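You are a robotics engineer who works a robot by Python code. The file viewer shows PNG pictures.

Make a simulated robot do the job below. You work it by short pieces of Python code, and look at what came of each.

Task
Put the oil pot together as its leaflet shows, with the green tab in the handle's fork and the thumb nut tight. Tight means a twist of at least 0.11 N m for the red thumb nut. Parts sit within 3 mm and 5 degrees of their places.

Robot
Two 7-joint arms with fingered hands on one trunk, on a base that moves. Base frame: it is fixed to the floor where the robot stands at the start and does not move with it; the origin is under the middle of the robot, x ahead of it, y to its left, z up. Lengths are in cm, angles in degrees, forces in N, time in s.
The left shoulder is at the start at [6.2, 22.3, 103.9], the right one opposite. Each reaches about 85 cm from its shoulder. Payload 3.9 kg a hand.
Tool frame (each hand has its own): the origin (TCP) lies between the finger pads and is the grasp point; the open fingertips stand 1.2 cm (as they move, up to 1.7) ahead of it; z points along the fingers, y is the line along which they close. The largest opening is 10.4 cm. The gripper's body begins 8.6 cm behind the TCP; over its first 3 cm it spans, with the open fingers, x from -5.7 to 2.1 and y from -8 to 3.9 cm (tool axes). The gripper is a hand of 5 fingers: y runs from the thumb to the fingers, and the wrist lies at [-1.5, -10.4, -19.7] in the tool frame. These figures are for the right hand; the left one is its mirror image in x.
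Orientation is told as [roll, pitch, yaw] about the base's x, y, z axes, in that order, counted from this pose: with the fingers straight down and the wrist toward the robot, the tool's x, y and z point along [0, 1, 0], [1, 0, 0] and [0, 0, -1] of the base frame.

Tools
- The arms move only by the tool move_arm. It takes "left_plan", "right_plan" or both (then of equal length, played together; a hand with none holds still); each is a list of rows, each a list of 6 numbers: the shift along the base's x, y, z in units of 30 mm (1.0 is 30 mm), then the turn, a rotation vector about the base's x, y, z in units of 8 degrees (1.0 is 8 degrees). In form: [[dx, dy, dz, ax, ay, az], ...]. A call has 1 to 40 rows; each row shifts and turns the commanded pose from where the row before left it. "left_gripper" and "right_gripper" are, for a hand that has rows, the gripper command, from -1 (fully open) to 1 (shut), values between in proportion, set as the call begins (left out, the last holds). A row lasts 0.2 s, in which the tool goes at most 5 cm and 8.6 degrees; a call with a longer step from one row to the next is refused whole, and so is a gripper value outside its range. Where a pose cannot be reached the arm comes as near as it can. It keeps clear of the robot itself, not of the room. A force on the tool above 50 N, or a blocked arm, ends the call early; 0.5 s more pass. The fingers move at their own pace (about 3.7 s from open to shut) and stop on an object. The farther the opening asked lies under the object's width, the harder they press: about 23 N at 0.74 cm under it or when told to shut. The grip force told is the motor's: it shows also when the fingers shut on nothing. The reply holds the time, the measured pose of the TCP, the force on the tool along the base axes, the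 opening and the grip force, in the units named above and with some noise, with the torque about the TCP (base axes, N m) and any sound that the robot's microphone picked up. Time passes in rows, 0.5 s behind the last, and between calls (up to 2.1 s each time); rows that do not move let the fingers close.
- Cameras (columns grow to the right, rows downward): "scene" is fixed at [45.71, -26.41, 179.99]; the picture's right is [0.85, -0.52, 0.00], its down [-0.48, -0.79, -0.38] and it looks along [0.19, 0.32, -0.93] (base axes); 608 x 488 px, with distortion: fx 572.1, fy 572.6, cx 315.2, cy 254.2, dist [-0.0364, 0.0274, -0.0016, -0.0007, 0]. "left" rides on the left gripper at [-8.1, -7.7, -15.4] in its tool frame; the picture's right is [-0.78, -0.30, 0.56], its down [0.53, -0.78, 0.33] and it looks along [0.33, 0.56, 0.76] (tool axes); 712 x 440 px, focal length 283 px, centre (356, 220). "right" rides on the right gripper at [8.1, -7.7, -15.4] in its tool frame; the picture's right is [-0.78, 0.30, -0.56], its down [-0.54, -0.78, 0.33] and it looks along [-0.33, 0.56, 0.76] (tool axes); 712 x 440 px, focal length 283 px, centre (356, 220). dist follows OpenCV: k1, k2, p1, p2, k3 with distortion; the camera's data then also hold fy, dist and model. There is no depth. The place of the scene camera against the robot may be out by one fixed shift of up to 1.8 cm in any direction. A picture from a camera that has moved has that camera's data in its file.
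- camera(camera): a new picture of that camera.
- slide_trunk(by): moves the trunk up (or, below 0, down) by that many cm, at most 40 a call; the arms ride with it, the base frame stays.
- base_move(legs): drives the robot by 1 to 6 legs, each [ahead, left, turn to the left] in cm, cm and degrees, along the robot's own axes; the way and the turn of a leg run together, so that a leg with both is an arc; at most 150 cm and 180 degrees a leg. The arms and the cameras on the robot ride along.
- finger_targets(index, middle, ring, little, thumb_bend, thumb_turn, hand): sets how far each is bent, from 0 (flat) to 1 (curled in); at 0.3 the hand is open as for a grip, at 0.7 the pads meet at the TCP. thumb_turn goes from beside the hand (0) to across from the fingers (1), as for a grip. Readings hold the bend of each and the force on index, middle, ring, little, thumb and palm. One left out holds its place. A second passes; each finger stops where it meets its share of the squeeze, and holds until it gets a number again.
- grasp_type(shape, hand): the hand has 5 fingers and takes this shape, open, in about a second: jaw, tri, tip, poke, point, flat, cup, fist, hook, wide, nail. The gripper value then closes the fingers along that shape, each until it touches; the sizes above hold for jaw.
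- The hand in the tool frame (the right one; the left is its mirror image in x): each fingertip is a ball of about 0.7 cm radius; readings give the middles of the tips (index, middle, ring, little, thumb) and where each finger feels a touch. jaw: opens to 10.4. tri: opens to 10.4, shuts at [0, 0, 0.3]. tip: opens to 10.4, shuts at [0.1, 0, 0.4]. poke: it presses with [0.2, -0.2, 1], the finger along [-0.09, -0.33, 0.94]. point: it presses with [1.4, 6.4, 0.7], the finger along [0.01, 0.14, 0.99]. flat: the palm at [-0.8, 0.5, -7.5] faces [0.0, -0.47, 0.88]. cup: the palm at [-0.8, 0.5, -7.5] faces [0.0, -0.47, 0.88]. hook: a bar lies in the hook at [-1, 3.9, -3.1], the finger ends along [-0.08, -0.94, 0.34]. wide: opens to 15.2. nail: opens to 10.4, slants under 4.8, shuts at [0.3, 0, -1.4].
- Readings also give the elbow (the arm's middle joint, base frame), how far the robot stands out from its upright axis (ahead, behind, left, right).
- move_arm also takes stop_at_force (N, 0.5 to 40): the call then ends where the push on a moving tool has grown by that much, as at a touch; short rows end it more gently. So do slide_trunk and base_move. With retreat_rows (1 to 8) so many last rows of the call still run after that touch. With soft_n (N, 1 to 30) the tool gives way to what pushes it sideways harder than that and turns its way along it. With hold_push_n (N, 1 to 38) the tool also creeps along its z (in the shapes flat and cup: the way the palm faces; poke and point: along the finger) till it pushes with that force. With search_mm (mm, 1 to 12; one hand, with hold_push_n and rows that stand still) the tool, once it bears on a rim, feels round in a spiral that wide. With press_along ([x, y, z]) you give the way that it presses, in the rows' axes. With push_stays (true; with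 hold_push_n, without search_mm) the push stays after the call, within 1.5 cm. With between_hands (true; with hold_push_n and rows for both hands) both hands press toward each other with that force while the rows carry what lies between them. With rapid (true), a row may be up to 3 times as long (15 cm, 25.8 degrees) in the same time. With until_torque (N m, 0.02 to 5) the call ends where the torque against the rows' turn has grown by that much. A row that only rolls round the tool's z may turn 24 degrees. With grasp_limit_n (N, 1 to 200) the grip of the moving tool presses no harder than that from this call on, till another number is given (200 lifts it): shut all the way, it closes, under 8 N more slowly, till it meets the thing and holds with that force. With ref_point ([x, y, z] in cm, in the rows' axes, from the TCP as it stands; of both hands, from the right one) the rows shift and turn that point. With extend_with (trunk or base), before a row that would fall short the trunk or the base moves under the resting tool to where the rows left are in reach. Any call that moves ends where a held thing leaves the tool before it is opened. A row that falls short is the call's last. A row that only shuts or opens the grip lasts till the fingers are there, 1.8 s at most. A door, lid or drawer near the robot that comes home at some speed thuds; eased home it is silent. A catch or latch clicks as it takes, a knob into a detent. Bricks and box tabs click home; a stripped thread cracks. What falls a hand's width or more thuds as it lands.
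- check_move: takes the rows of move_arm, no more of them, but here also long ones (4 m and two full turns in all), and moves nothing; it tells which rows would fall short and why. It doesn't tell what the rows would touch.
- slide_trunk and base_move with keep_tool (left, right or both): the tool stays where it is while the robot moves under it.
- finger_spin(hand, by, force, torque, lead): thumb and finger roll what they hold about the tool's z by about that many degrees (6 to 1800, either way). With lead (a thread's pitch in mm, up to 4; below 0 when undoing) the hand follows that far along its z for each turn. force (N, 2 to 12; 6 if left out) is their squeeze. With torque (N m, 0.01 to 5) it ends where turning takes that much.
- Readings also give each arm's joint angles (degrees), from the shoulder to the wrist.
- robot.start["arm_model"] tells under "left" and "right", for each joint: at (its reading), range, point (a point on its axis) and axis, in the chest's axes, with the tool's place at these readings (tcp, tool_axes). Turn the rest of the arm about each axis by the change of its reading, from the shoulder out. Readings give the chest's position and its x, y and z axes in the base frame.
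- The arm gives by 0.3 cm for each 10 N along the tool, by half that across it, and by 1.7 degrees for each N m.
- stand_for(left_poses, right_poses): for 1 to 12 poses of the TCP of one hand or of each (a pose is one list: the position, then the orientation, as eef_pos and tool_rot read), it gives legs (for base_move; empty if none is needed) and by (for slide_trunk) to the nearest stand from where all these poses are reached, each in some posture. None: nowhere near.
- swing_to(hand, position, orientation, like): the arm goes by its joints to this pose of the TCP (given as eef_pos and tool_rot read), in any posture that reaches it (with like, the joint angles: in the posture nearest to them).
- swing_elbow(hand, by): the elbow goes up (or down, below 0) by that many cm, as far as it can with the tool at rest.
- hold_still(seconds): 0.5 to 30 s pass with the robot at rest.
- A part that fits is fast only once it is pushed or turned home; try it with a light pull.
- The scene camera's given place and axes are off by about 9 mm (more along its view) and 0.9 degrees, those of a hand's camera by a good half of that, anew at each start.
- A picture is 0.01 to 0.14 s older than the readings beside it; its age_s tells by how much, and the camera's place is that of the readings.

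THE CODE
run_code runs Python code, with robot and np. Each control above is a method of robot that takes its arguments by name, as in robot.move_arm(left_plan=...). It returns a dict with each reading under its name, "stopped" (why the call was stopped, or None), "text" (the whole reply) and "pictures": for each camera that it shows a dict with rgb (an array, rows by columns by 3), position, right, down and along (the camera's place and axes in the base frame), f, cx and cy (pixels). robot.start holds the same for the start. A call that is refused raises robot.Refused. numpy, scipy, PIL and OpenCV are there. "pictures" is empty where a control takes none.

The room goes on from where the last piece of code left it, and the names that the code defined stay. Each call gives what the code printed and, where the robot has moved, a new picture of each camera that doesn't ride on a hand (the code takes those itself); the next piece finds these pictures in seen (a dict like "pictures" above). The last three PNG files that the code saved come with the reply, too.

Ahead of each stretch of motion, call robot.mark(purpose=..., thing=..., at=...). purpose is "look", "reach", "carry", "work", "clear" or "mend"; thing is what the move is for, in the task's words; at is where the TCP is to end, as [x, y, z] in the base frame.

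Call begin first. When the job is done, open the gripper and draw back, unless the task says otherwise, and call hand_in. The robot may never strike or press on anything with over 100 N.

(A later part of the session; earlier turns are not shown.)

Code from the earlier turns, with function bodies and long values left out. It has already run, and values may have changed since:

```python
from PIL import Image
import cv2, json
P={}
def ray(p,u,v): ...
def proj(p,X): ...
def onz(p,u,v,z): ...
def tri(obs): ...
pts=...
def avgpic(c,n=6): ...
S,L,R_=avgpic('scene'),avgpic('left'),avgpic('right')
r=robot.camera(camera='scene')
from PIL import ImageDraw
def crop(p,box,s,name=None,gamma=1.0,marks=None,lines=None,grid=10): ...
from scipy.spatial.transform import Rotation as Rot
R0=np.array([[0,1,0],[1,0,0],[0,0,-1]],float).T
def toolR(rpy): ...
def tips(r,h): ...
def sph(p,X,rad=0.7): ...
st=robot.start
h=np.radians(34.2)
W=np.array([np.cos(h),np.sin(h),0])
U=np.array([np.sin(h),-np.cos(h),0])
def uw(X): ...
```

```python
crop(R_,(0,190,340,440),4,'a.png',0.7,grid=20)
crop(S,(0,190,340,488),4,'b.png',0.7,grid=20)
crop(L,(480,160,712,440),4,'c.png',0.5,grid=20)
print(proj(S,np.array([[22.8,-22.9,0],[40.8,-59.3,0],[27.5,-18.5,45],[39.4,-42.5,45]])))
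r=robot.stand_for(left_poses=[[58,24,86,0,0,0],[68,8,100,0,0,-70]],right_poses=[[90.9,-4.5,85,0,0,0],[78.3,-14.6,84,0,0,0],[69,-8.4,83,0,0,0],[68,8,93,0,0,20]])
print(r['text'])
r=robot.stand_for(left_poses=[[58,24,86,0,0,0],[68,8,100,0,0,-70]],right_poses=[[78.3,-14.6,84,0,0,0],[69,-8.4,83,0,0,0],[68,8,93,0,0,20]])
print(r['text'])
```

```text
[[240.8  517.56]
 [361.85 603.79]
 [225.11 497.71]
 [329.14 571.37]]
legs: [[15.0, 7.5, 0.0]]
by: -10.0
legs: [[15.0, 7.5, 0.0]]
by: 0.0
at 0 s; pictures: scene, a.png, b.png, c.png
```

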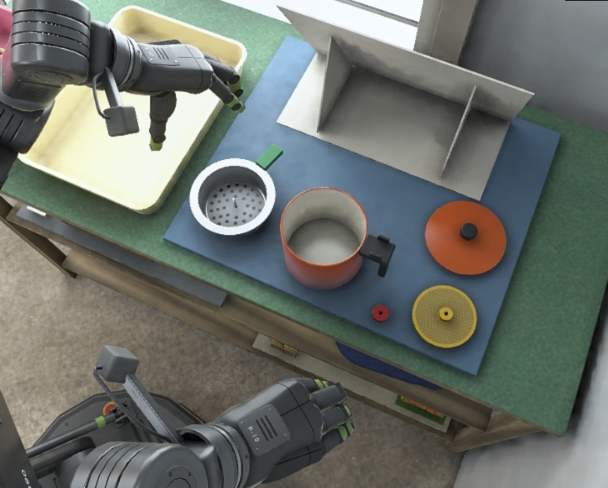

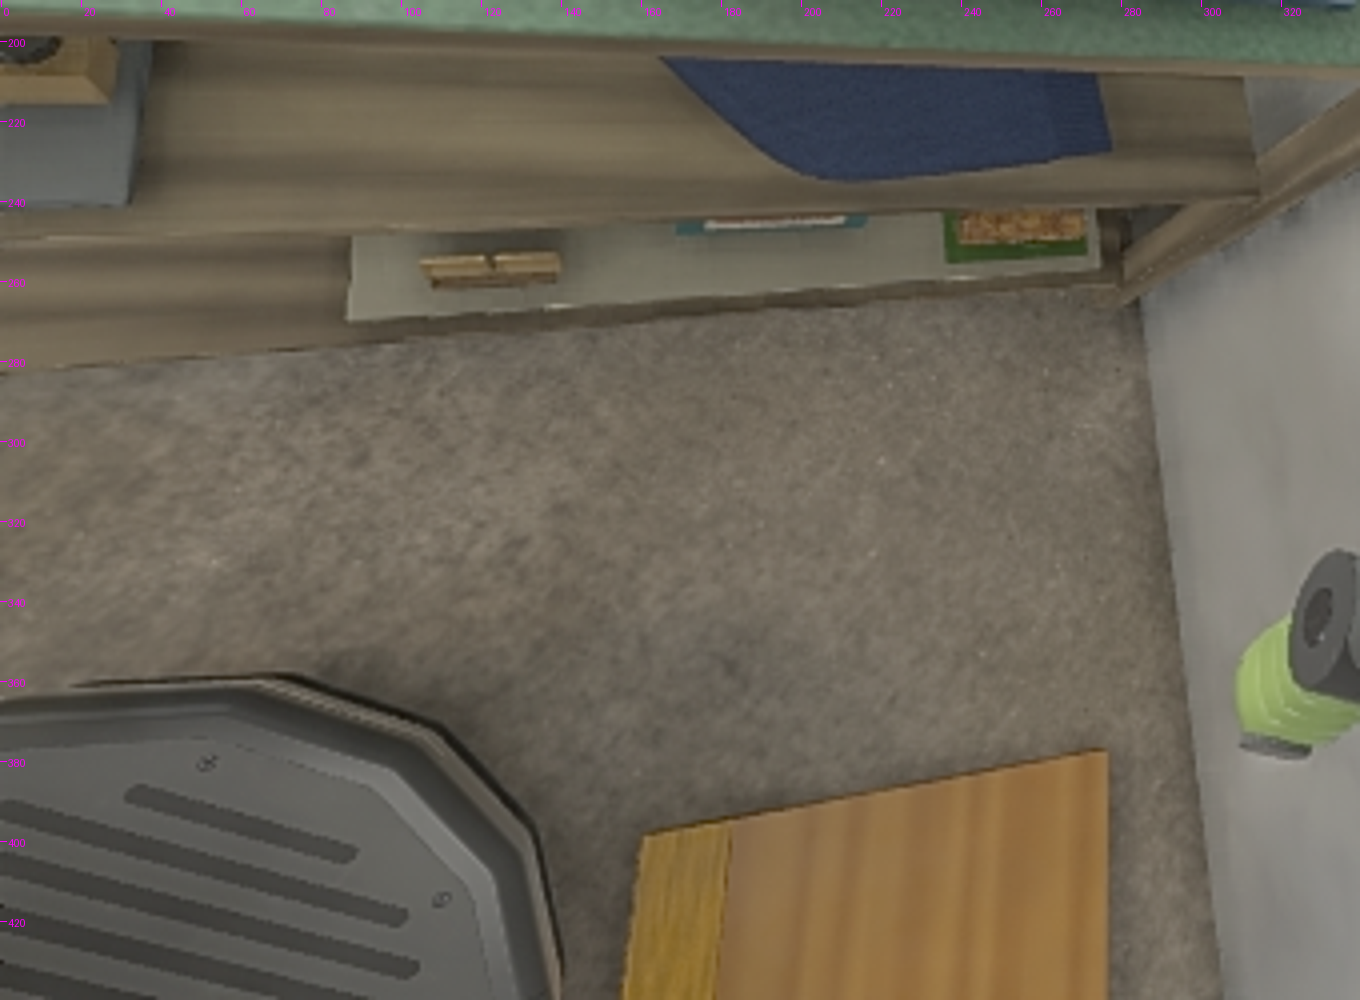

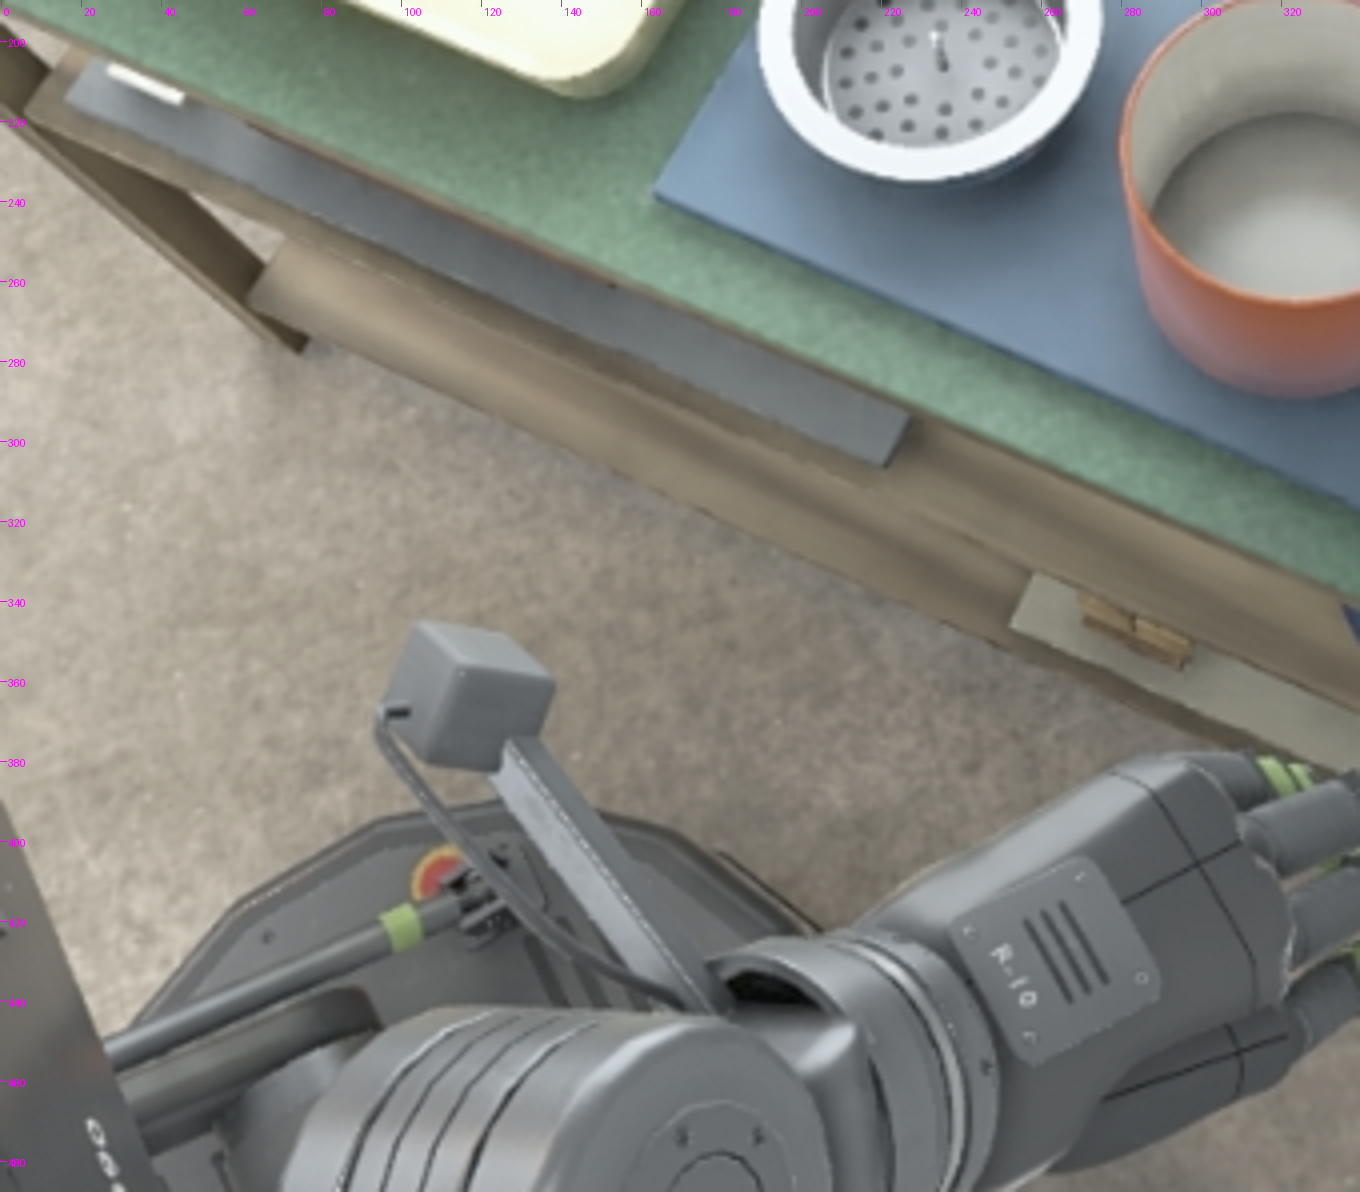

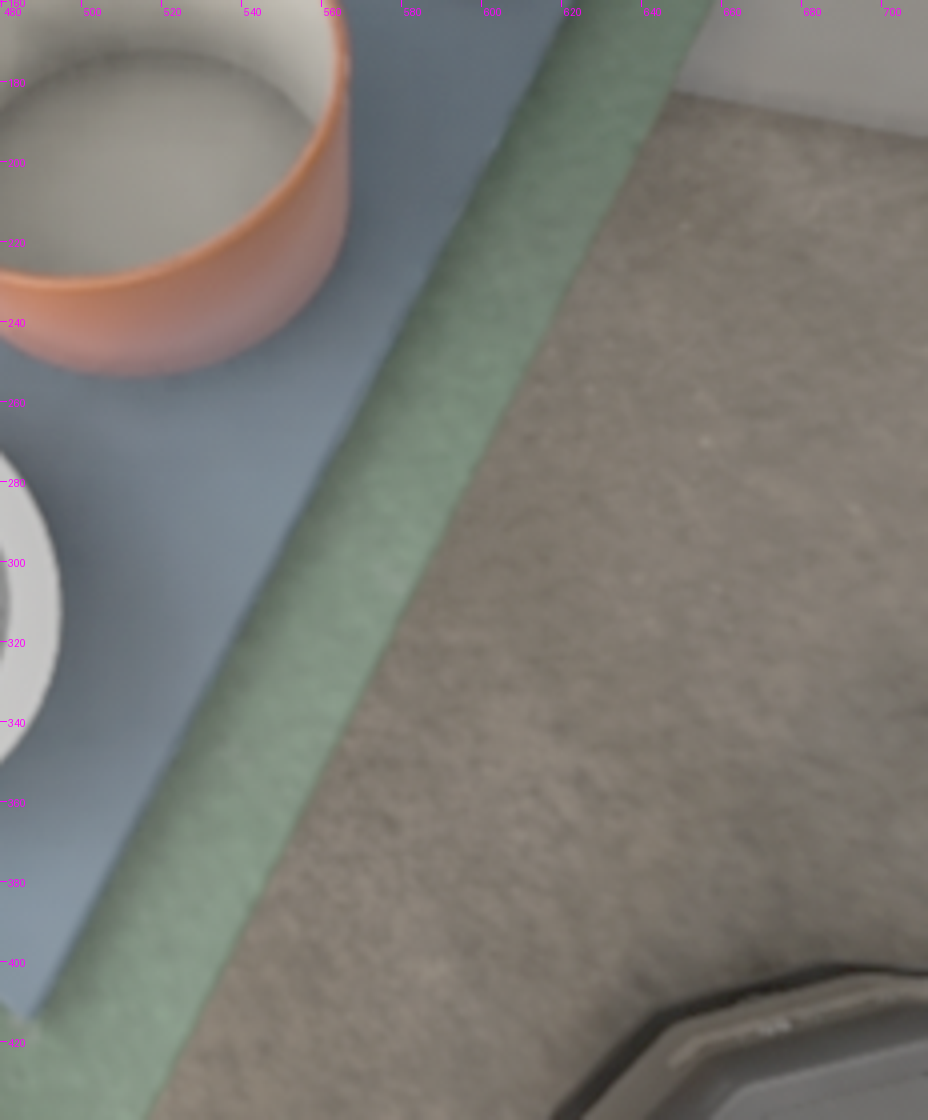

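```python
from scipy.optimize import least_squares
from scipy.ndimage import map_coordinates, gaussian_filter
S['cam']='scene';L['cam']='left';R_['cam']='right'
def corr(p,c):
    q=dict(p); M=np.stack([p['right'],p['down'],p['along']],1)
    u,_,vt=np.linalg.svd(M); M=u@vt
    q['position']=np.array(p['position'])+M@c[:3]
    M2=M@Rot.from_rotvec(np.radians(c[3:6])).as_matrix()
    q['right'],q['down'],q['along']=M2.T
    return q
pts={'nut':[(S,761,626),(L,1205,279),(R_,514,331)],
'hub':[(S,892,627),(L,1202,143),(R_,613,302.5)],
'knob':[(S,938,461),(L,984,148),(R_,585,170)],
'matFR':[(S,951,748),(L,1372,72),(R_,676,380)],
'matBR':[(S,1121,267),(L,800,102),(R_,618,36)],
'matFL':[(S,327,475),(L,975,828)],
'baseFR':[(S,961,400),(L,911,171),(R_,564,132)],
'baseFL':[(S,553,244),(L,719,523)],
'gusRtop':[(S,951,172),(L,722,90)],
'gusRfoot':[(S,881,357),(L,862,237),(R_,490,103)],
'gusLfoot':[(S,636,264),(L,750,447)],
'studtop':[(S,467.5,398),(L,882,614)],
'tabA':[(S,547,288),(L,764,512)],'tabB':[(S,566,299),(L,782,493)],
}
PT={k:[(p,u/2-.5,v/2-.5) for p,u,v in o] for k,o in pts.items()}
# fingertips (known points)
tl,tr=tips(st,'left'),tips(st,'right')
KN=[(L,tl[0],341.0,203.5),(L,tl[1],325,215.3),(L,tl[2],305.7,223.5),(R_,tr[0],368.5,200),(R_,tr[1],385.5,212),(R_,tr[2],403.5,220.3),(S,tl[0],237.5,107.5),(S,tl[4],156,145.5)]
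names=list(PT)
def res(x):
    C={'scene':x[:6],'left':x[6:12],'right':x[12:18]}; X=x[18:].reshape(-1,3); out=[]
    for k,Xk in zip(names,X):
        for p,u,v in PT[k]: out+=list((proj(corr(p,C[p['cam']]),Xk)[0]-[u,v])/0.6)
    for p,Xk,u,v in KN: out+=list((proj(corr(p,C[p['cam']]),Xk)[0]-[u,v])/1.5)
    out+=list(x[:3]/1.0)+list(x[3:6]/0.55)+list(x[6:9]/.3)+list(x[9:12]/.3)+list(x[12:15]/.3)+list(x[15:18]/.3)
    g=lambda k:X[names.index(k)]
    out+=[(g('matFR')[2]-g('matBR')[2])/.1,(g('matFR')[2]-g('matFL')[2])/.1,(g('baseFR')[2]-g('baseFL')[2])/.1,(g('baseFR')[2]-g('matFL')[2]-.3)/.2,(g('tabA')[2]-g('tabB')[2])/.05]
    return np.array(out)
x0=np.concatenate([np.zeros(18)]+[tri(PT[k])[0] for k in names])
s=least_squares(res,x0,loss='soft_l1'); x=s.x
C={'scene':x[:6],'left':x[6:12],'right':x[12:18]}; print(C,np.sqrt(np.mean(s.fun**2)))
XP=dict(zip(names,x[18:].reshape(-1,3)))
for k in names: print(k,XP[k],uw(XP[k]))
cS,cL,cR=[corr(p,C[p['cam']]) for p in (S,L,R_)]
for n,(p,u,v,z) in {'cntFR':(cS,1130,870,81),'cntFL':(cS,0,385,81),'legL':(cS,152,556,0),'legR':(cR,562,532,0),'base1':(cR,145,716,8),'base3':(cR,40,722,8),'base5':(cS,335,795,20),'base6':(cS,250,780,20),'base7':(cL,1380,801,8)}.items():
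    X=onz(p,u/2,v/2,z); print(n,X,uw(X))
print('potc',tri([(cS,324,226),(cL,505.5,181),(cR,167,75)]))
```

```text
{'scene': array([-0.85,  0.43,  2.1 , -0.09, -0.34,  0.58]), 'left': array([ 0.19,  0.13,  0.53,  0.04, -0.19, -0.01]), 'right': array([ 0.18,  0.11, -0.17, -0.02, -0.02, -0.11])} 0.641972869067492
nut [67.93 -7.96 84.73] [44.76 51.71 84.73]
hub [ 76.77 -14.05  86.11] [54.78 55.6  86.11]
knob [88.75 -4.24 87.12] [53.4  71.02 87.12]
matFR [ 75.65 -24.66  83.33] [62.92 48.71 83.33]
matBR [118.6    3.87  83.32] [ 63.47 100.26  83.32]
matFL [42.79 24.74 83.31] [ 3.59 49.3  83.31]
baseFR [95.98  0.43 83.52] [53.59 79.63 83.52]
baseFL [72.62 35.23 83.52] [11.68 79.87 83.52]
gusRtop [ 97.1   11.37 103.58] [ 45.18  86.7  103.58]
gusRfoot [92.64  8.04 83.18] [45.42 81.14 83.18]
gusLfoot [78.32 28.93 83.48] [20.1  81.04 83.48]
studtop [57.01 23.29 86.25] [12.78 60.25 86.25]
tabA [68.28 28.06 88.78] [15.17 72.25 88.78]
tabB [69.05 25.98 88.78] [17.33 71.71 88.78]
cntFR [ 82.82 -40.39  81.  ] [79.96 45.8  81.  ]
cntFL [19.86 51.22 81.  ] [-31.2   45.22  81.  ]
legL [ 9.35 71.05  0.  ] [-53.51  47.67   0.  ]
legR [ 84.07 -39.54   0.  ] [79.96 47.31  0.  ]
base1 [26.19  5.1   8.  ] [10.51 24.53  8.  ]
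base3 [21.95 14.85  8.  ] [ 0.05 26.5   8.  ]
base5 [21.19 14.8  20.  ] [-0.33 25.84 20.  ]
base6 [12.11 22.72 20.  ] [-11.99  22.79  20.  ]
base7 [25.57 -6.18  8.  ] [19.48 17.68  8.  ]
potc (array([65.31,  6.75, 95.  ]), [0.52, 0.4, 0.49])
at 0 s; pictures: none, as the robot has not moved
```

```python
AM=st['arm_model']
def chest(r): return np.array(r['chest position'],float),np.array(r['chest axes'],float).T
def fk(hand,q,ch):
    m=AM[hand]; Rm=np.eye(3); t=np.zeros(3); pp=[]
    for i in range(7):
        a=np.array(m['axis'][i]); a=a/np.linalg.norm(a); p=np.array(m['point'][i])
        pp.append(Rm@p+t)
        Ri=cv2.Rodrigues(a*np.radians(q[i]-m['at'][i]))[0]
        t=Rm@(p-Ri@p)+t; Rm=Rm@Ri
    cp,cR_=ch
    return cp+cR_@(Rm@np.array(m['tcp'])+t), cR_@Rm@np.array(m['tool_axes']).T, cp+np.array(pp)@cR_.T
def rpy(Rm): return Rot.from_matrix(Rm@R0.T).as_euler('xyz',degrees=True)
ch0=chest(st)
print(fk('left',st['left_joint angles'],ch0))
def ik(hand,pos,Rm,ch,q0,wq=0.002):
    lo,hi=np.array(AM[hand]['range']).T
    q0=np.clip(q0,lo+.01,hi-.01)
    def f(q):
        p,Rq,_=fk(hand,q,ch)
        return np.concatenate([p-pos,Rot.from_matrix(Rq@Rm.T).as_rotvec()*20,(q-q0)*wq])
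    s=least_squares(f,q0,bounds=(lo,hi)); return s.x,np.linalg.norm(s.fun[:6])
for z in (106,108,110):
    print(z,uw(onz(cS,533.5,93.5,z)),uw(onz(cS,276.5,5,z)))
print(uw(onz(cS,510,121,83.5)),uw(onz(cS,316.5,52.5,83.5)))
print('back edge',uw(onz(cS,608,131,83)),uw(onz(cS,222,0,83)),uw(onz(cS,288,23,83)),uw(onz(cR,350,31,83)))
print('frame',tri([(cS,418,42),(cL,174,48)]))
crop(L,(0,0,430,300),3,'a.png',0.7,grid=20)
```

```text
(array([ 54.16,  19.6 , 116.23]), array([[ 0.,  1.,  0.],
       [ 1., -0.,  0.],
       [ 0.,  0., -1.]]), array([[  6.2 ,  15.36, 104.04],
       [  6.2 ,  22.31, 104.04],
       [ 14.29,  27.44, 106.29],
       [ 33.56,  38.08, 113.  ],
       [ 37.9 ,  33.43, 120.55],
       [ 43.7 ,  21.1 , 135.95],
       [ 47.02,  21.1 , 131.56]]))
106 [ 53.88  86.92 106.  ] [ 10.13  87.06 106.  ]
108 [ 53.67  85.14 108.  ] [ 11.15  85.28 108.  ]
110 [ 53.47  83.36 110.  ] [ 12.16  83.5  110.  ]
[53.72 98.64 83.5 ] [11.99 98.72 83.5 ]
back edge [ 72.12 104.66  83.  ] [-13.16 104.1   83.  ] [  2.93 103.97  83.  ] [ 78.67 103.75  83.  ]
frame (array([ 81.37,  18.82, 122.83]), [7.24, 7.24])
at 0 s; pictures: a.png
```

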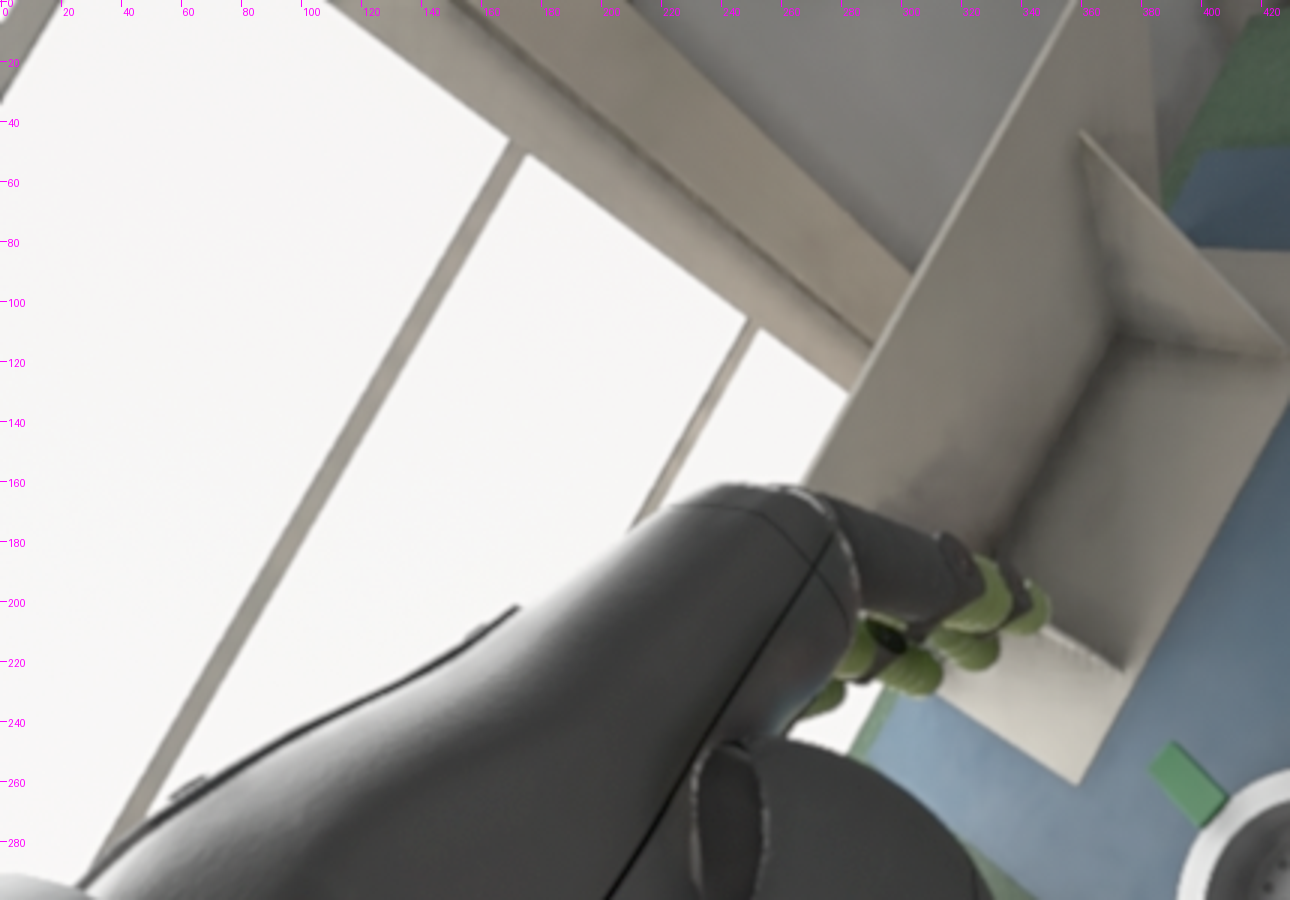

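```python
def Wd(u,w,z): return U*u+W*w+np.array([0,0,z])
def camtool(p,r,h):
    Rt=toolR(r[h+'_tool_rot']); t=np.array(r[h+'_eef_pos'])
    return Rt.T@(p['position']-t), Rt.T@np.stack([p['right'],p['down'],p['along']],1)
CT={'left':camtool(L,st,'left'),'right':camtool(R_,st,'right')}; print(CT)
def vcam(h,pos,Rm):
    c,M=CT[h]; M=Rm@M
    return dict(position=pos+Rm@c,right=M[:,0],down=M[:,1],along=M[:,2],f=283.3,cx=356,cy=220,cam=h)
from scipy.ndimage import distance_transform_edt as edt
m=np.ones((440,712),np.uint8)
cv2.fillPoly(m,[np.array([(0,290),(210,175),(245,160),(280,165),(350,195),(345,225),(300,240),(290,255),(330,290),(350,325),(405,360),(405,392),(340,380),(235,330),(170,440),(0,440)])],0)
m[0]=m[-1]=0;m[:,0]=m[:,-1]=0
mm=np.pad(m,600); SD=edt(mm)-edt(1-mm)
BP=np.array([Wd(u,98.7-14.7*s,83.5+25.7*s) for u in (13,26,39,52) for s in (0.05,.5,.95)])
e1=U;e2=(-14.7*W+np.array([0,0,25.7]))/29.6; nb=.868*W+np.array([0,0,.497])
HP=np.array([[-0.6,5.9,.3],[4.3,5.7,-1.9],[0,-6,.2],[0,-5,-5],[-2,6,-8],[5,6,-8],[1.5,-2,-11],[1.5,-6,-14],[1.5,-10.4,-19.7],[-8.1,-7.7,-15.4],[-9,-9.5,-17.5]]); HR=np.array([1,1,1,2,2,2,4,4.5,5,2.5,2.5])
def fproj(p,X):
    d=X-p['position']; z=np.maximum(d@p['along'],1); return np.stack([356+283.3*(d@p['right'])/z,220+283.3*(d@p['down'])/z],1)
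def clear_(pos,Rm,pp):
    X=np.vstack([pos+HP@Rm.T,[pp[3]+(pp[5]-pp[3])*t for t in (0,.33,.66)]]); rr=np.concatenate([HR,[6,5.5,5]])
    d=X-Wd(11.8,98.7,83.5); a=np.clip(d@e1,0,42); b=np.clip(d@e2,0,29.7)
    db=np.linalg.norm(d-np.outer(a,e1)-np.outer(b,e2),axis=1)-rr
    return db.min(),(103-X@W-rr).min(),(X[:,2]-rr-95).min()
def score(q,ch,det=False):
    pos,Rm,pp=fk('left',q,ch); p=vcam('left',pos,Rm)
    a=fproj(p,BP); J=np.stack([fproj(p,BP+e1*.1)-a,fproj(p,BP+e2*.1)-a],2)*10
    sv=np.linalg.svd(J,compute_uv=False)[:,1]*np.sign((p['position']-BP[0])@nb)
    sd=map_coordinates(SD,[a[:,1]+600,a[:,0]+600],order=1,mode='nearest')
    cl=np.array(clear_(pos,Rm,pp))
    if det: return dict(pos=pos,rpy=rpy(Rm),cam=uw(p['position']),sv=sv,sd=sd.min(),cl=cl,q=q)
    sv=np.minimum(sv,5)
    return -(sv.mean()+sv.min())/2+0.02*np.maximum(0,8-sd).sum()+0.5*np.maximum(0,4-cl).sum()+0.002*np.linalg.norm(q-np.array(st['left_joint angles']))
from scipy.optimize import minimize
ch1=(ch0[0]+[14,7.5,0],ch0[1])
lo,hi=np.array(AM['left']['range']).T; lo=lo+5;hi=hi-3; lo[3]=20
rng=np.random.default_rng(0); sols=[]
for i in range(24):
    q0=np.clip(np.array([115,-5,-50,30,60,-100,0])+rng.normal(size=7)*[10,10,40,10,60,20,70],lo,hi)
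    s=minimize(score,q0,args=(ch1,),bounds=list(zip(lo,hi)),method='SLSQP',options=dict(maxiter=150,eps=.02))
    sols.append((s.fun,s.x))
sols.sort(key=lambda a:a[0])
for f_,q in sols[:6]: print(round(f_,2),score(q,ch1,True))
```

```text
{'left': (array([ -8.06,  -7.59, -15.42]), array([[-0.78,  0.53,  0.33],
       [-0.29, -0.78,  0.56],
       [ 0.56,  0.33,  0.76]])), 'right': (array([  8.11,  -8.03, -15.34]), array([[-0.78, -0.54, -0.33],
       [ 0.3 , -0.78,  0.56],
       [-0.56,  0.33,  0.76]]))}
-2.28 {'pos': array([ 80.8 ,  17.36, 117.33]), 'rpy': array([-38.81,  56.41,  47.4 ]), 'cam': array([ 25.47,  85.56, 133.09]), 'sv': array([2.38, 3.93, 7.55, 2.18, 3.52, 6.64, 1.91, 2.96, 5.1 , 1.63, 2.38,
       3.68]), 'sd': np.float64(8.719738996873048), 'cl': array([ 4.  , 14.3 , 14.95]), 'q': array([ 118.43,    4.53,  -17.05,   23.29,   48.88, -109.83,   94.93])}
-2.02 {'pos': array([ 82.93,  30.56, 118.08]), 'rpy': array([-18.27,  50.17, 114.99]), 'cam': array([ 13.57,  89.88, 134.91]), 'sv': array([2.22, 3.64, 7.03, 2.  , 3.17, 5.66, 1.74, 2.6 , 4.15, 1.48, 2.09,
       3.08]), 'sd': np.float64(7.9974229245447965), 'cl': array([ 4.18, 10.3 , 17.49]), 'q': array([ 127.82,   11.88,  -56.65,   20.  ,   63.55, -109.6 ,  135.14])}
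-2.01 {'pos': array([ 79.68,  41.22, 120.39]), 'rpy': array([-31.07,  27.43,  54.87]), 'cam': array([  9.27,  89.89, 139.3 ]), 'sv': array([1.87, 3.1 , 6.12, 1.77, 2.83, 5.12, 1.61, 2.46, 4.09, 1.43, 2.09,
       3.29]), 'sd': np.float64(7.921814938842317), 'cl': array([12.33,  4.4 , 19.64]), 'q': array([ 131.27,   23.65,  -59.53,   20.12,   64.15, -103.54,   67.19])}
-2.0 {'pos': array([ 81.42,  14.5 , 115.11]), 'rpy': array([-27.66,  50.95,  62.19]), 'cam': array([ 29.66,  83.2 , 131.97]), 'sv': array([1.77, 2.98, 5.91, 1.72, 2.91, 5.94, 1.6 , 2.63, 5.04, 1.42, 2.2 ,
       3.78]), 'sd': np.float64(8.083038223790254), 'cl': array([ 4.01, 16.87, 14.49]), 'q': array([ 119.01,   -1.68,  -15.2 ,   21.28,   36.68, -110.  ,   99.47])}
-1.59 {'pos': array([ 70.71,  46.01, 131.09]), 'rpy': array([-119.75,   45.74,  -21.52]), 'cam': array([-12.87,  95.46, 136.07]), 'sv': array([3.15, 3.82, 4.64, 2.18, 2.52, 2.88, 1.58, 1.77, 1.94, 1.19, 1.29,
       1.39]), 'sd': np.float64(8.69608310772023), 'cl': array([16.21,  4.  , 12.44]), 'q': array([ 118.31,   41.92,  -21.25,   25.95,  103.35, -106.69,   90.07])}
-1.11 {'pos': array([ 81.21,  41.3 , 123.74]), 'rpy': array([-39.66, -15.  ,  28.56]), 'cam': array([  6.72,  79.07, 138.21]), 'sv': array([1.17, 2.06, 4.58, 1.03, 1.71, 3.29, 0.87, 1.34, 2.25, 0.72, 1.04,
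       1.59]), 'sd': np.float64(6.1622702862848655), 'cl': array([11.79,  4.73, 11.55]), 'q': array([118.53,  45.88, -56.09,  66.07,  68.41, -74.99,  53.44])}
at 0 s; pictures: none, as the robot has not moved
```

```python
VIEWS=[]
def state(n=8):
    # averaged readings need no motion
    return None
robot.mark(purpose='reach',thing='oil pot parts and leaflet',at=[69.4,27.1,115.9])
r=robot.base_move(legs=[[15,7.5,0]]); print(r['text']); r1=r
L1,R1,S1=avgpic('left'),avgpic('right'),avgpic('scene'); L1['cam']='left';R1['cam']='right';S1['cam']='scene'
crop(L1,(0,0,712,440),2,'a.png',0.8,grid=50);crop(R1,(0,0,712,440),2,'b.png',0.8,grid=50)
print(robot.camera(camera='left').keys())
```

```text
time: 2.2
left_eef_pos: [69.49, 27.34, 116.08]
left_tool_rot: [0.0, 0.1, 0.4]
left_contact_force: [0.5, 0.8, 0.7]
left_torque: [-0.04, -0.02, -0.01]
left_finger_gap: 10.37
left_gripper_force: 0.1
left_shape: jaw
left_bend: [0.3, 0.3, 0.3, 0.3, 0.3, 0.97]
left_finger forces: [0.1, 0.0, 0.0, 0.1, 0.0, 0.0]
left_fingertips: [[-0.58, 5.73, 0.29], [1.07, 5.91, 0.43], [2.8, 5.96, -0.05], [4.3, 5.7, -1.95], [-0.02, -5.85, 0.16]]
left_joint angles: [116.1, 31.4, -49.5, 84.7, 67.0, -115.4, 41.5]
left_elbow: [48.51, 45.62, 112.69]
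right_eef_pos: [59.63, -10.32, 116.02]
right_tool_rot: [0.1, 0.2, 0.3]
right_contact_force: [-0.9, -0.1, 0.2]
right_torque: [-0.01, -0.01, -0.01]
right_finger_gap: 10.36
right_gripper_force: 0.2
right_shape: jaw
right_bend: [0.3, 0.3, 0.3, 0.3, 0.3, 0.97]
right_finger forces: [0.1, 0.1, 0.0, 0.0, 0.0, 0.0]
right_fingertips: [[0.62, 5.77, 0.34], [-1.12, 5.9, 0.41], [-2.77, 5.9, 0.02], [-4.27, 5.73, -1.9], [-0.02, -5.9, 0.18]]
right_joint angles: [126.7, 40.7, -58.7, 103.3, 87.2, -115.3, 59.8]
right_elbow: [44.72, -34.58, 116.11]
trunk travel left (down, up): [-16.5, 22.6]
robot x, y, heading: [15.33, 7.67, 0.1]
stands out: [61.9, 42.7, 46.1, 50.2]
chest position: [17.64, 7.58, 104.69]
chest axes: [[0.983, 0.0053, -0.1834], [-0.0053, 1.0, 0.0002], [0.1834, 0.0008, 0.983]]
dict_keys(['stopped', 'text', 'taken', 'pictures'])
at 2 s; pictures: scene, a.png, b.png
```

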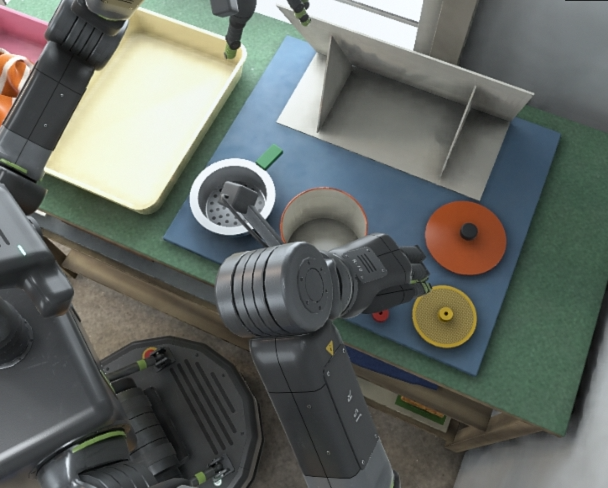

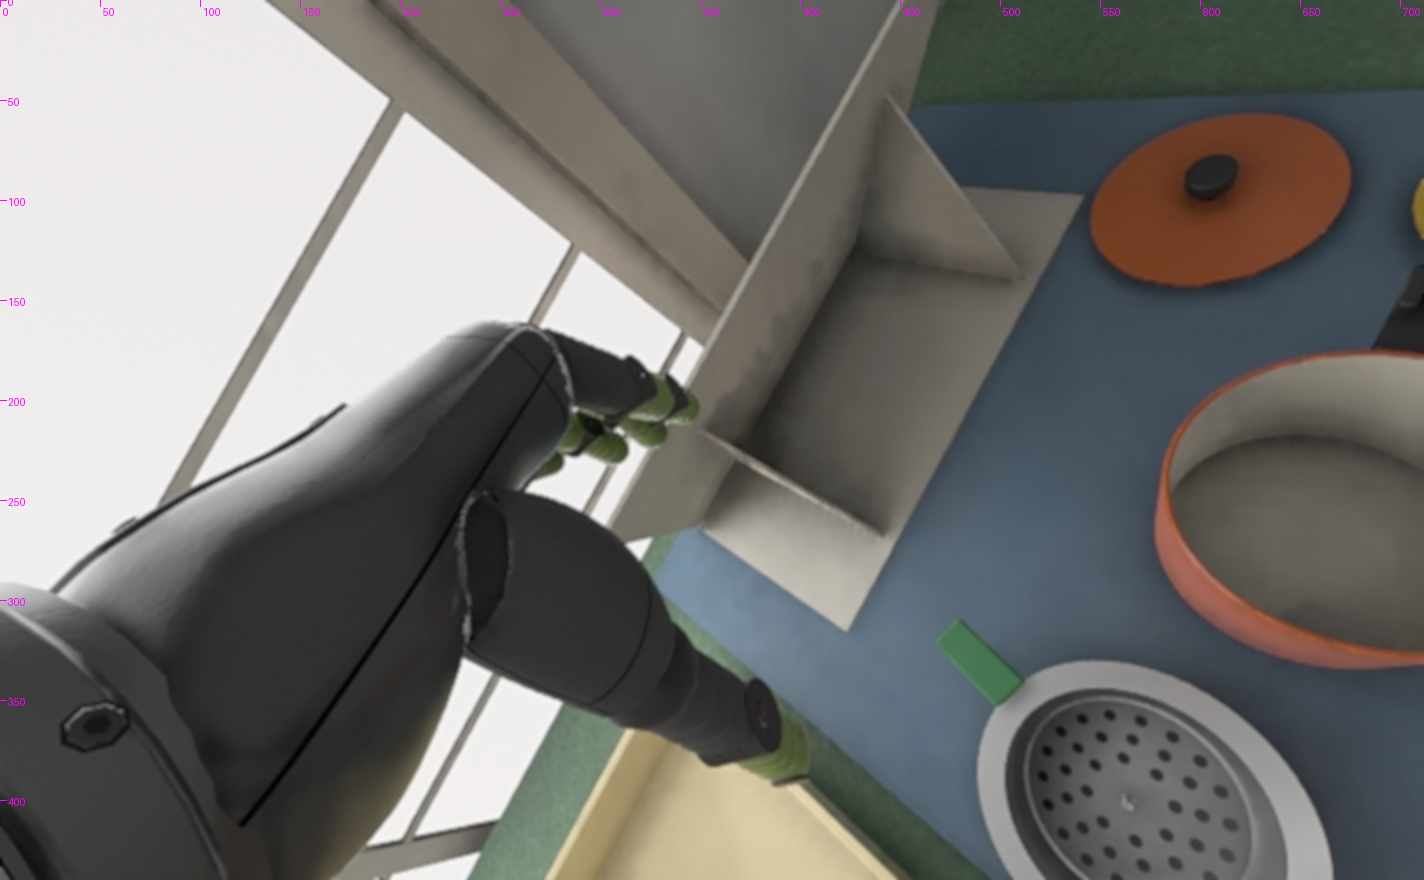

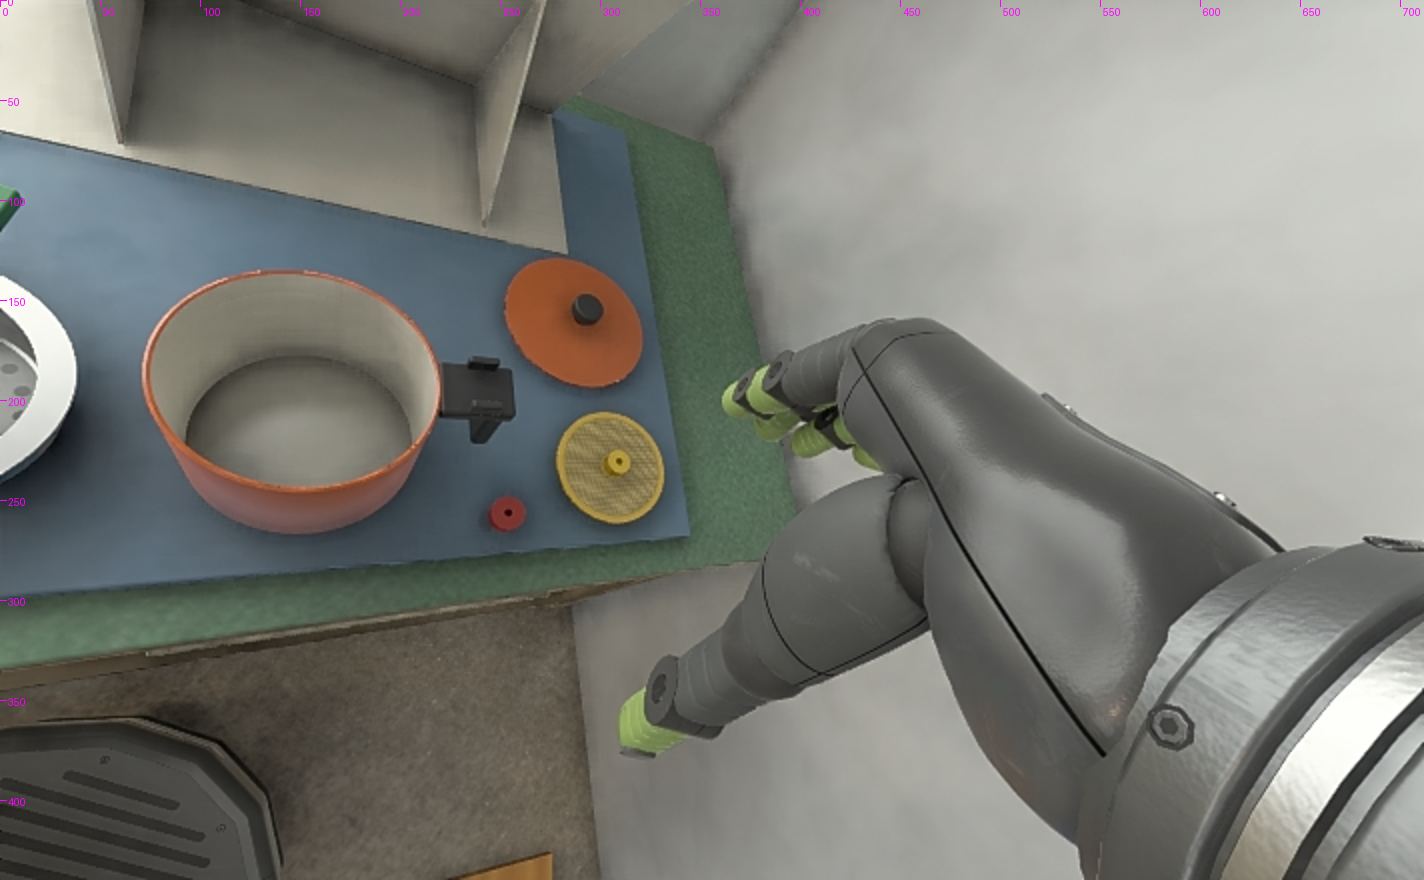

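```python
print(robot.camera(camera='left')['taken'])
cL1=corr(L1,C['left']);cR1=corr(R1,C['right'])
X,e=tri([(cS,276.5,5),(cL1,301,272.5)]);print('topL',uw(X),e)
ch1=chest(r1)
def score(q,ch,det=False):
    pos,Rm,pp=fk('left',q,ch); p=vcam('left',pos,Rm)
    a=fproj(p,BP); J=np.stack([fproj(p,BP+e1*.1)-a,fproj(p,BP+e2*.1)-a],2)*10
    sv=np.linalg.svd(J,compute_uv=False)[:,1]*np.sign((p['position']-BP[0])@nb)
    sd=map_coordinates(SD,[a[:,1]+600,a[:,0]+600],order=1,mode='nearest')
    cl=np.array(clear_(pos,Rm,pp))
    if det: return dict(pos=pos,rpy=rpy(Rm),cam=uw(p['position']),sv=sv,sd=sd.min(),cl=cl,q=q)
    sv=np.minimum(sv,5)
    return -(sv.mean()+sv.min())/2+0.02*np.maximum(0,4-sd).sum()+0.5*np.maximum(0,np.array([5,7,5])-cl).sum()+0.003*np.linalg.norm(q-np.array(st['left_joint angles']))
lo[3]=22; sols2=[]
for i in range(24):
    q0=np.clip(sols[i%4][1]+rng.normal(size=7)*6,lo,hi)
    s=minimize(score,q0,args=(ch1,),bounds=list(zip(lo,hi)),method='SLSQP',options=dict(maxiter=300,eps=.02,ftol=1e-8))
    sols2.append((s.fun,s.x))
sols2.sort(key=lambda a:a[0])
for f_,q in sols2[:24:4]: print(round(f_,2),score(q,ch1,True))
from scipy.spatial.transform import Slerp, RotationSpline
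from scipy.interpolate import PchipInterpolator
def path(wps,vmax=3.5,wmax=7.0,n=None,smooth=1):
    # wps: list of (pos,R); returns list of poses (without the first) on a flowing, eased path
    Ps=np.array([w[0] for w in wps],float); Rs=Rot.from_matrix([w[1] for w in wps])
    seg=[max(np.linalg.norm(Ps[i+1]-Ps[i])/vmax,np.degrees((Rs[i+1]*Rs[i].inv()).magnitude())/wmax,1e-3) for i in range(len(wps)-1)]
    T=np.concatenate([[0],np.cumsum(seg)])
    if n is None: n=int(np.ceil(T[-1]))+3
    k=np.arange(n); v=np.minimum(1,np.minimum(k+1,n-k)/3.5); tt=np.concatenate([[0],np.cumsum(v)]); tt=np.clip(tt/tt[-1]*T[-1],0,T[-1])
    Pp=PchipInterpolator(T,Ps)(tt) if smooth else np.stack([np.interp(tt,T,Ps[:,j]) for j in range(3)],1)
    Rr=Slerp(T,Rs)(tt)
    return [(Pp[i],Rr[i].as_matrix()) for i in range(n+1)]
def rows(poses):
    return [[float(a) for a in np.concatenate([(b[0]-a_[0])/3,np.degrees(Rot.from_matrix(b[1]@a_[1].T).as_rotvec())/8])] for a_,b in zip(poses[:-1],poses[1:])]
def pose(r,h): return np.array(r[h+'_eef_pos'],float),toolR(r[h+'_tool_rot'])
q=sols2[0][1]; pg,Rg,_=fk('left',q,ch1)
pl=path([pose(r1,'left'),(pg,Rg)]); print(len(pl))
qq=np.array(r1['left_joint angles'])
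for p_,R__ in pl:
    qq,e=ik('left',p_,R__,ch1,qq); print(p_,qq.round(0),round(e,2),np.array(clear_(p_,R__,fk('left',qq,ch1)[2])))
print(robot.check_move(left_plan=rows(pl))['text'])
```

```text
topL [ 11.87  84.01 109.28] [0.11, 0.11]
-2.41 {'pos': array([ 80.81,  23.62, 120.55]), 'rpy': array([-45.13,  63.32,  47.21]), 'cam': array([ 18.21,  90.05, 134.78]), 'sv': array([3.09, 4.81, 8.38, 2.65, 3.97, 6.54, 2.22, 3.14, 4.69, 1.83, 2.46,
       3.37]), 'sd': np.float64(4.60491670420231), 'cl': array([ 5.  ,  9.61, 16.28]), 'q': array([ 122.01,   14.87,  -36.74,   23.62,   75.17, -108.63,  101.46])}
-2.09 {'pos': array([ 81.59,  17.49, 119.77]), 'rpy': array([-47.49,  54.57,  37.65]), 'cam': array([ 24.95,  85.87, 135.44]), 'sv': array([2.38, 3.86, 7.21, 2.14, 3.38, 6.13, 1.85, 2.8 , 4.65, 1.57, 2.24,
       3.36]), 'sd': np.float64(13.791581637326871), 'cl': array([ 4.99, 14.08, 15.37]), 'q': array([ 119.12,    4.06,  -10.72,   24.29,   45.34, -109.06,   91.41])}
-1.92 {'pos': array([ 83.04,  16.29, 119.41]), 'rpy': array([-40.61,  53.55,  52.97]), 'cam': array([ 26.56,  85.22, 135.58]), 'sv': array([2.12, 3.47, 6.59, 1.94, 3.13, 5.84, 1.71, 2.65, 4.57, 1.46, 2.14,
       3.33]), 'sd': np.float64(19.903639380741623), 'cl': array([ 5.  , 14.89, 16.12]), 'q': array([ 120.45,   -1.09,   -1.41,   22.6 ,   27.65, -108.3 ,   97.81])}
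-1.78 {'pos': array([ 81.97,  24.97, 121.13]), 'rpy': array([-51.87,  54.83,  39.12]), 'cam': array([ 17.56,  89.79, 136.47]), 'sv': array([2.62, 4.15, 7.44, 2.27, 3.46, 5.87, 1.91, 2.76, 4.21, 1.58, 2.16,
       3.02]), 'sd': np.float64(-12.325014770293723), 'cl': array([ 5.  , 10.25, 15.56]), 'q': array([ 119.78,   11.18,  -10.98,   24.94,   46.31, -109.61,   90.41])}
-1.65 {'pos': array([ 78.51,  37.1 , 121.71]), 'rpy': array([-25.09,  21.89,  43.59]), 'cam': array([ 14.29,  85.36, 140.67]), 'sv': array([1.45, 2.4 , 4.68, 1.43, 2.33, 4.37, 1.34, 2.11, 3.68, 1.23, 1.86,
       3.06]), 'sd': np.float64(3.8458569856272784), 'cl': array([11.57,  7.  , 20.83]), 'q': array([ 134.4 ,   22.82,  -71.98,   26.13,   76.91, -105.35,   59.54])}
-1.6 {'pos': array([ 84.93,  21.29, 119.85]), 'rpy': array([-28.43,  51.03, 102.21]), 'cam': array([ 21.92,  85.26, 136.69]), 'sv': array([1.74, 2.89, 5.65, 1.62, 2.63, 5.03, 1.43, 2.23, 3.86, 1.23, 1.81,
       2.82]), 'sd': np.float64(7.457131489371368), 'cl': array([ 4.99, 15.18, 18.54]), 'q': array([ 126.37,    4.38,  -49.47,   24.43,   57.54, -106.05,  139.3 ])}
19
[ 69.49  27.34 116.08] [ 116.   31.  -50.   84.   67. -115.   41.] 0.0 [ 8.21 20.38 11.97]
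[ 69.7   27.27 116.16] [ 116.   31.  -50.   83.   67. -115.   42.] 0.0 [ 8.08 20.09 12.12]
[ 70.12  27.13 116.33] [ 117.   30.  -50.   80.   68. -115.   45.] 0.0 [ 7.82 19.53 12.41]
[ 70.75  26.93 116.58] [ 117.   29.  -51.   76.   69. -115.   48.] 0.0 [ 7.46 18.76 12.83]
[ 71.48  26.69 116.87] [ 118.   28.  -51.   72.   70. -115.   51.] 0.0 [ 7.08 17.99 13.27]
[ 72.21  26.44 117.16] [ 119.   27.  -51.   67.   71. -115.   55.] 0.0 [ 6.73 17.34 13.66]
[ 72.95  26.2  117.45] [ 119.   25.  -51.   62.   71. -115.   58.] 0.0 [ 6.43 16.82 14.02]
[ 73.68  25.96 117.74] [ 120.   24.  -50.   58.   72. -115.   62.] 0.0 [ 6.1  16.43 14.33]
[ 74.42  25.72 118.03] [ 120.   23.  -49.   53.   72. -115.   65.] 0.0 [ 5.77 16.14 14.64]
[ 75.15  25.48 118.32] [ 121.   22.  -48.   49.   73. -115.   69.] 0.0 [ 5.5  15.32 14.95]
[ 75.88  25.24 118.61] [ 121.   20.  -47.   44.   74. -114.   72.] 0.0 [ 5.27 14.62 15.26]
[ 76.62  25.   118.9 ] [ 121.   19.  -46.   40.   74. -114.   76.] 0.0 [ 5.11 14.04 15.58]
[ 77.35  24.76 119.19] [ 122.   18.  -45.   36.   75. -113.   80.] 0.0 [ 5.02 13.59 15.88]
[ 78.08  24.51 119.47] [ 122.   17.  -44.   32.   75. -112.   84.] 0.0 [ 5.01 13.26 16.15]
[ 78.82  24.27 119.76] [ 123.   16.  -43.   29.   76. -111.   88.] 0.0 [ 5.07 13.05 16.37]
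[ 79.55  24.03 120.05] [ 123.   16.  -42.   26.   77. -110.   93.] 0.0 [ 5.12 11.88 16.51]
[ 80.18  23.82 120.3 ] [ 123.   16.  -41.   25.   77. -109.   97.] 0.0 [ 5.13 10.68 16.52]
[ 80.6   23.69 120.47] [ 123.   15.  -40.   24.   78. -108.  100.] 0.0 [ 5.04  9.95 16.46]
[ 80.81  23.62 120.55] [ 122.   15.  -40.   24.   78. -108.  102.] 0.0 [ 5.    9.61 16.4 ]
every row is in reach
left fingertips at the last pose, as now bent (base frame): [[83.1, 25.4, 115.5], [81.5, 25.4, 114.9], [79.9, 25.8, 114.4], [78.2, 27.6, 114.7], [78.9, 21.7, 125.8]]
at 2 s; pictures: scene
```

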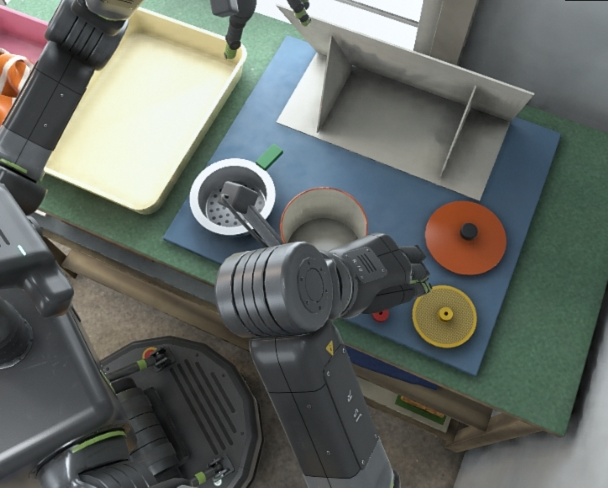

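```python
def brief(r,h):
    print('t',r['time'],'stopped',r['stopped'])
    for k in ['eef_pos','tool_rot','contact_force','torque','finger_gap','gripper_force','finger forces','fingertips','joint angles']: print(' ',h,k,r.get(h+'_'+k))
    print('  chest',r['chest position'],r['trunk travel left (down, up)'])
    known=set(st.keys())
    for ln in r['text'].split('\n'):
        if ln.split(':')[0] not in known: print('  >>',ln)
def shot(c,n=6):
    p=avgpic(c,n); p['cam']=c; return p
robot.mark(purpose='look',thing='leaflet',at=[float(a) for a in pg])
r=robot.move_arm(left_plan=rows(pl)); brief(r,'left'); r2=r
L2=shot('left',12); crop(L2,(0,0,712,440),2,'a.png',0.8,grid=50)
def rect(p,name,s=30):
    a,b=np.meshgrid(np.arange(44,-2,-1/s),np.arange(32,-2,-1/s))
    X=Wd(11.8,98.7,83.5)+a[...,None]*e1+b[...,None]*e2
    uv=fproj(corr(p,C[p['cam']]),X.reshape(-1,3)).reshape(*a.shape,2).astype(np.float32)
    im=cv2.remap(p['rgb'],uv[...,0],uv[...,1],cv2.INTER_CUBIC); Image.fromarray(im).save(name)
rect(L2,'b.png')
```

```text
t 6.9 stopped None
  left eef_pos [80.78, 23.66, 120.52]
  left tool_rot [-45.0, 63.2, 47.4]
  left contact_force [0.3, 0.1, -0.2]
  left torque [0.01, 0.0, -0.02]
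  left finger_gap 10.37
  left gripper_force 0.2
  left finger forces [0.0, 0.0, 0.0, 0.1, 0.0, 0.0]
  left fingertips [[-0.58, 5.73, 0.29], [1.07, 5.91, 0.43], [2.8, 5.96, -0.05], [4.3, 5.7, -1.95], [-0.02, -5.85, 0.16]]
  left joint angles [124.2, 18.9, -55.9, 27.1, 94.4, -104.8, 103.9]
  chest [17.68, 7.64, 104.66] [-16.5, 22.6]
  >> left joints allow a turn about the tool's z of: [160.0, 0.0]
at 7 s; pictures: scene, a.png, b.png
```

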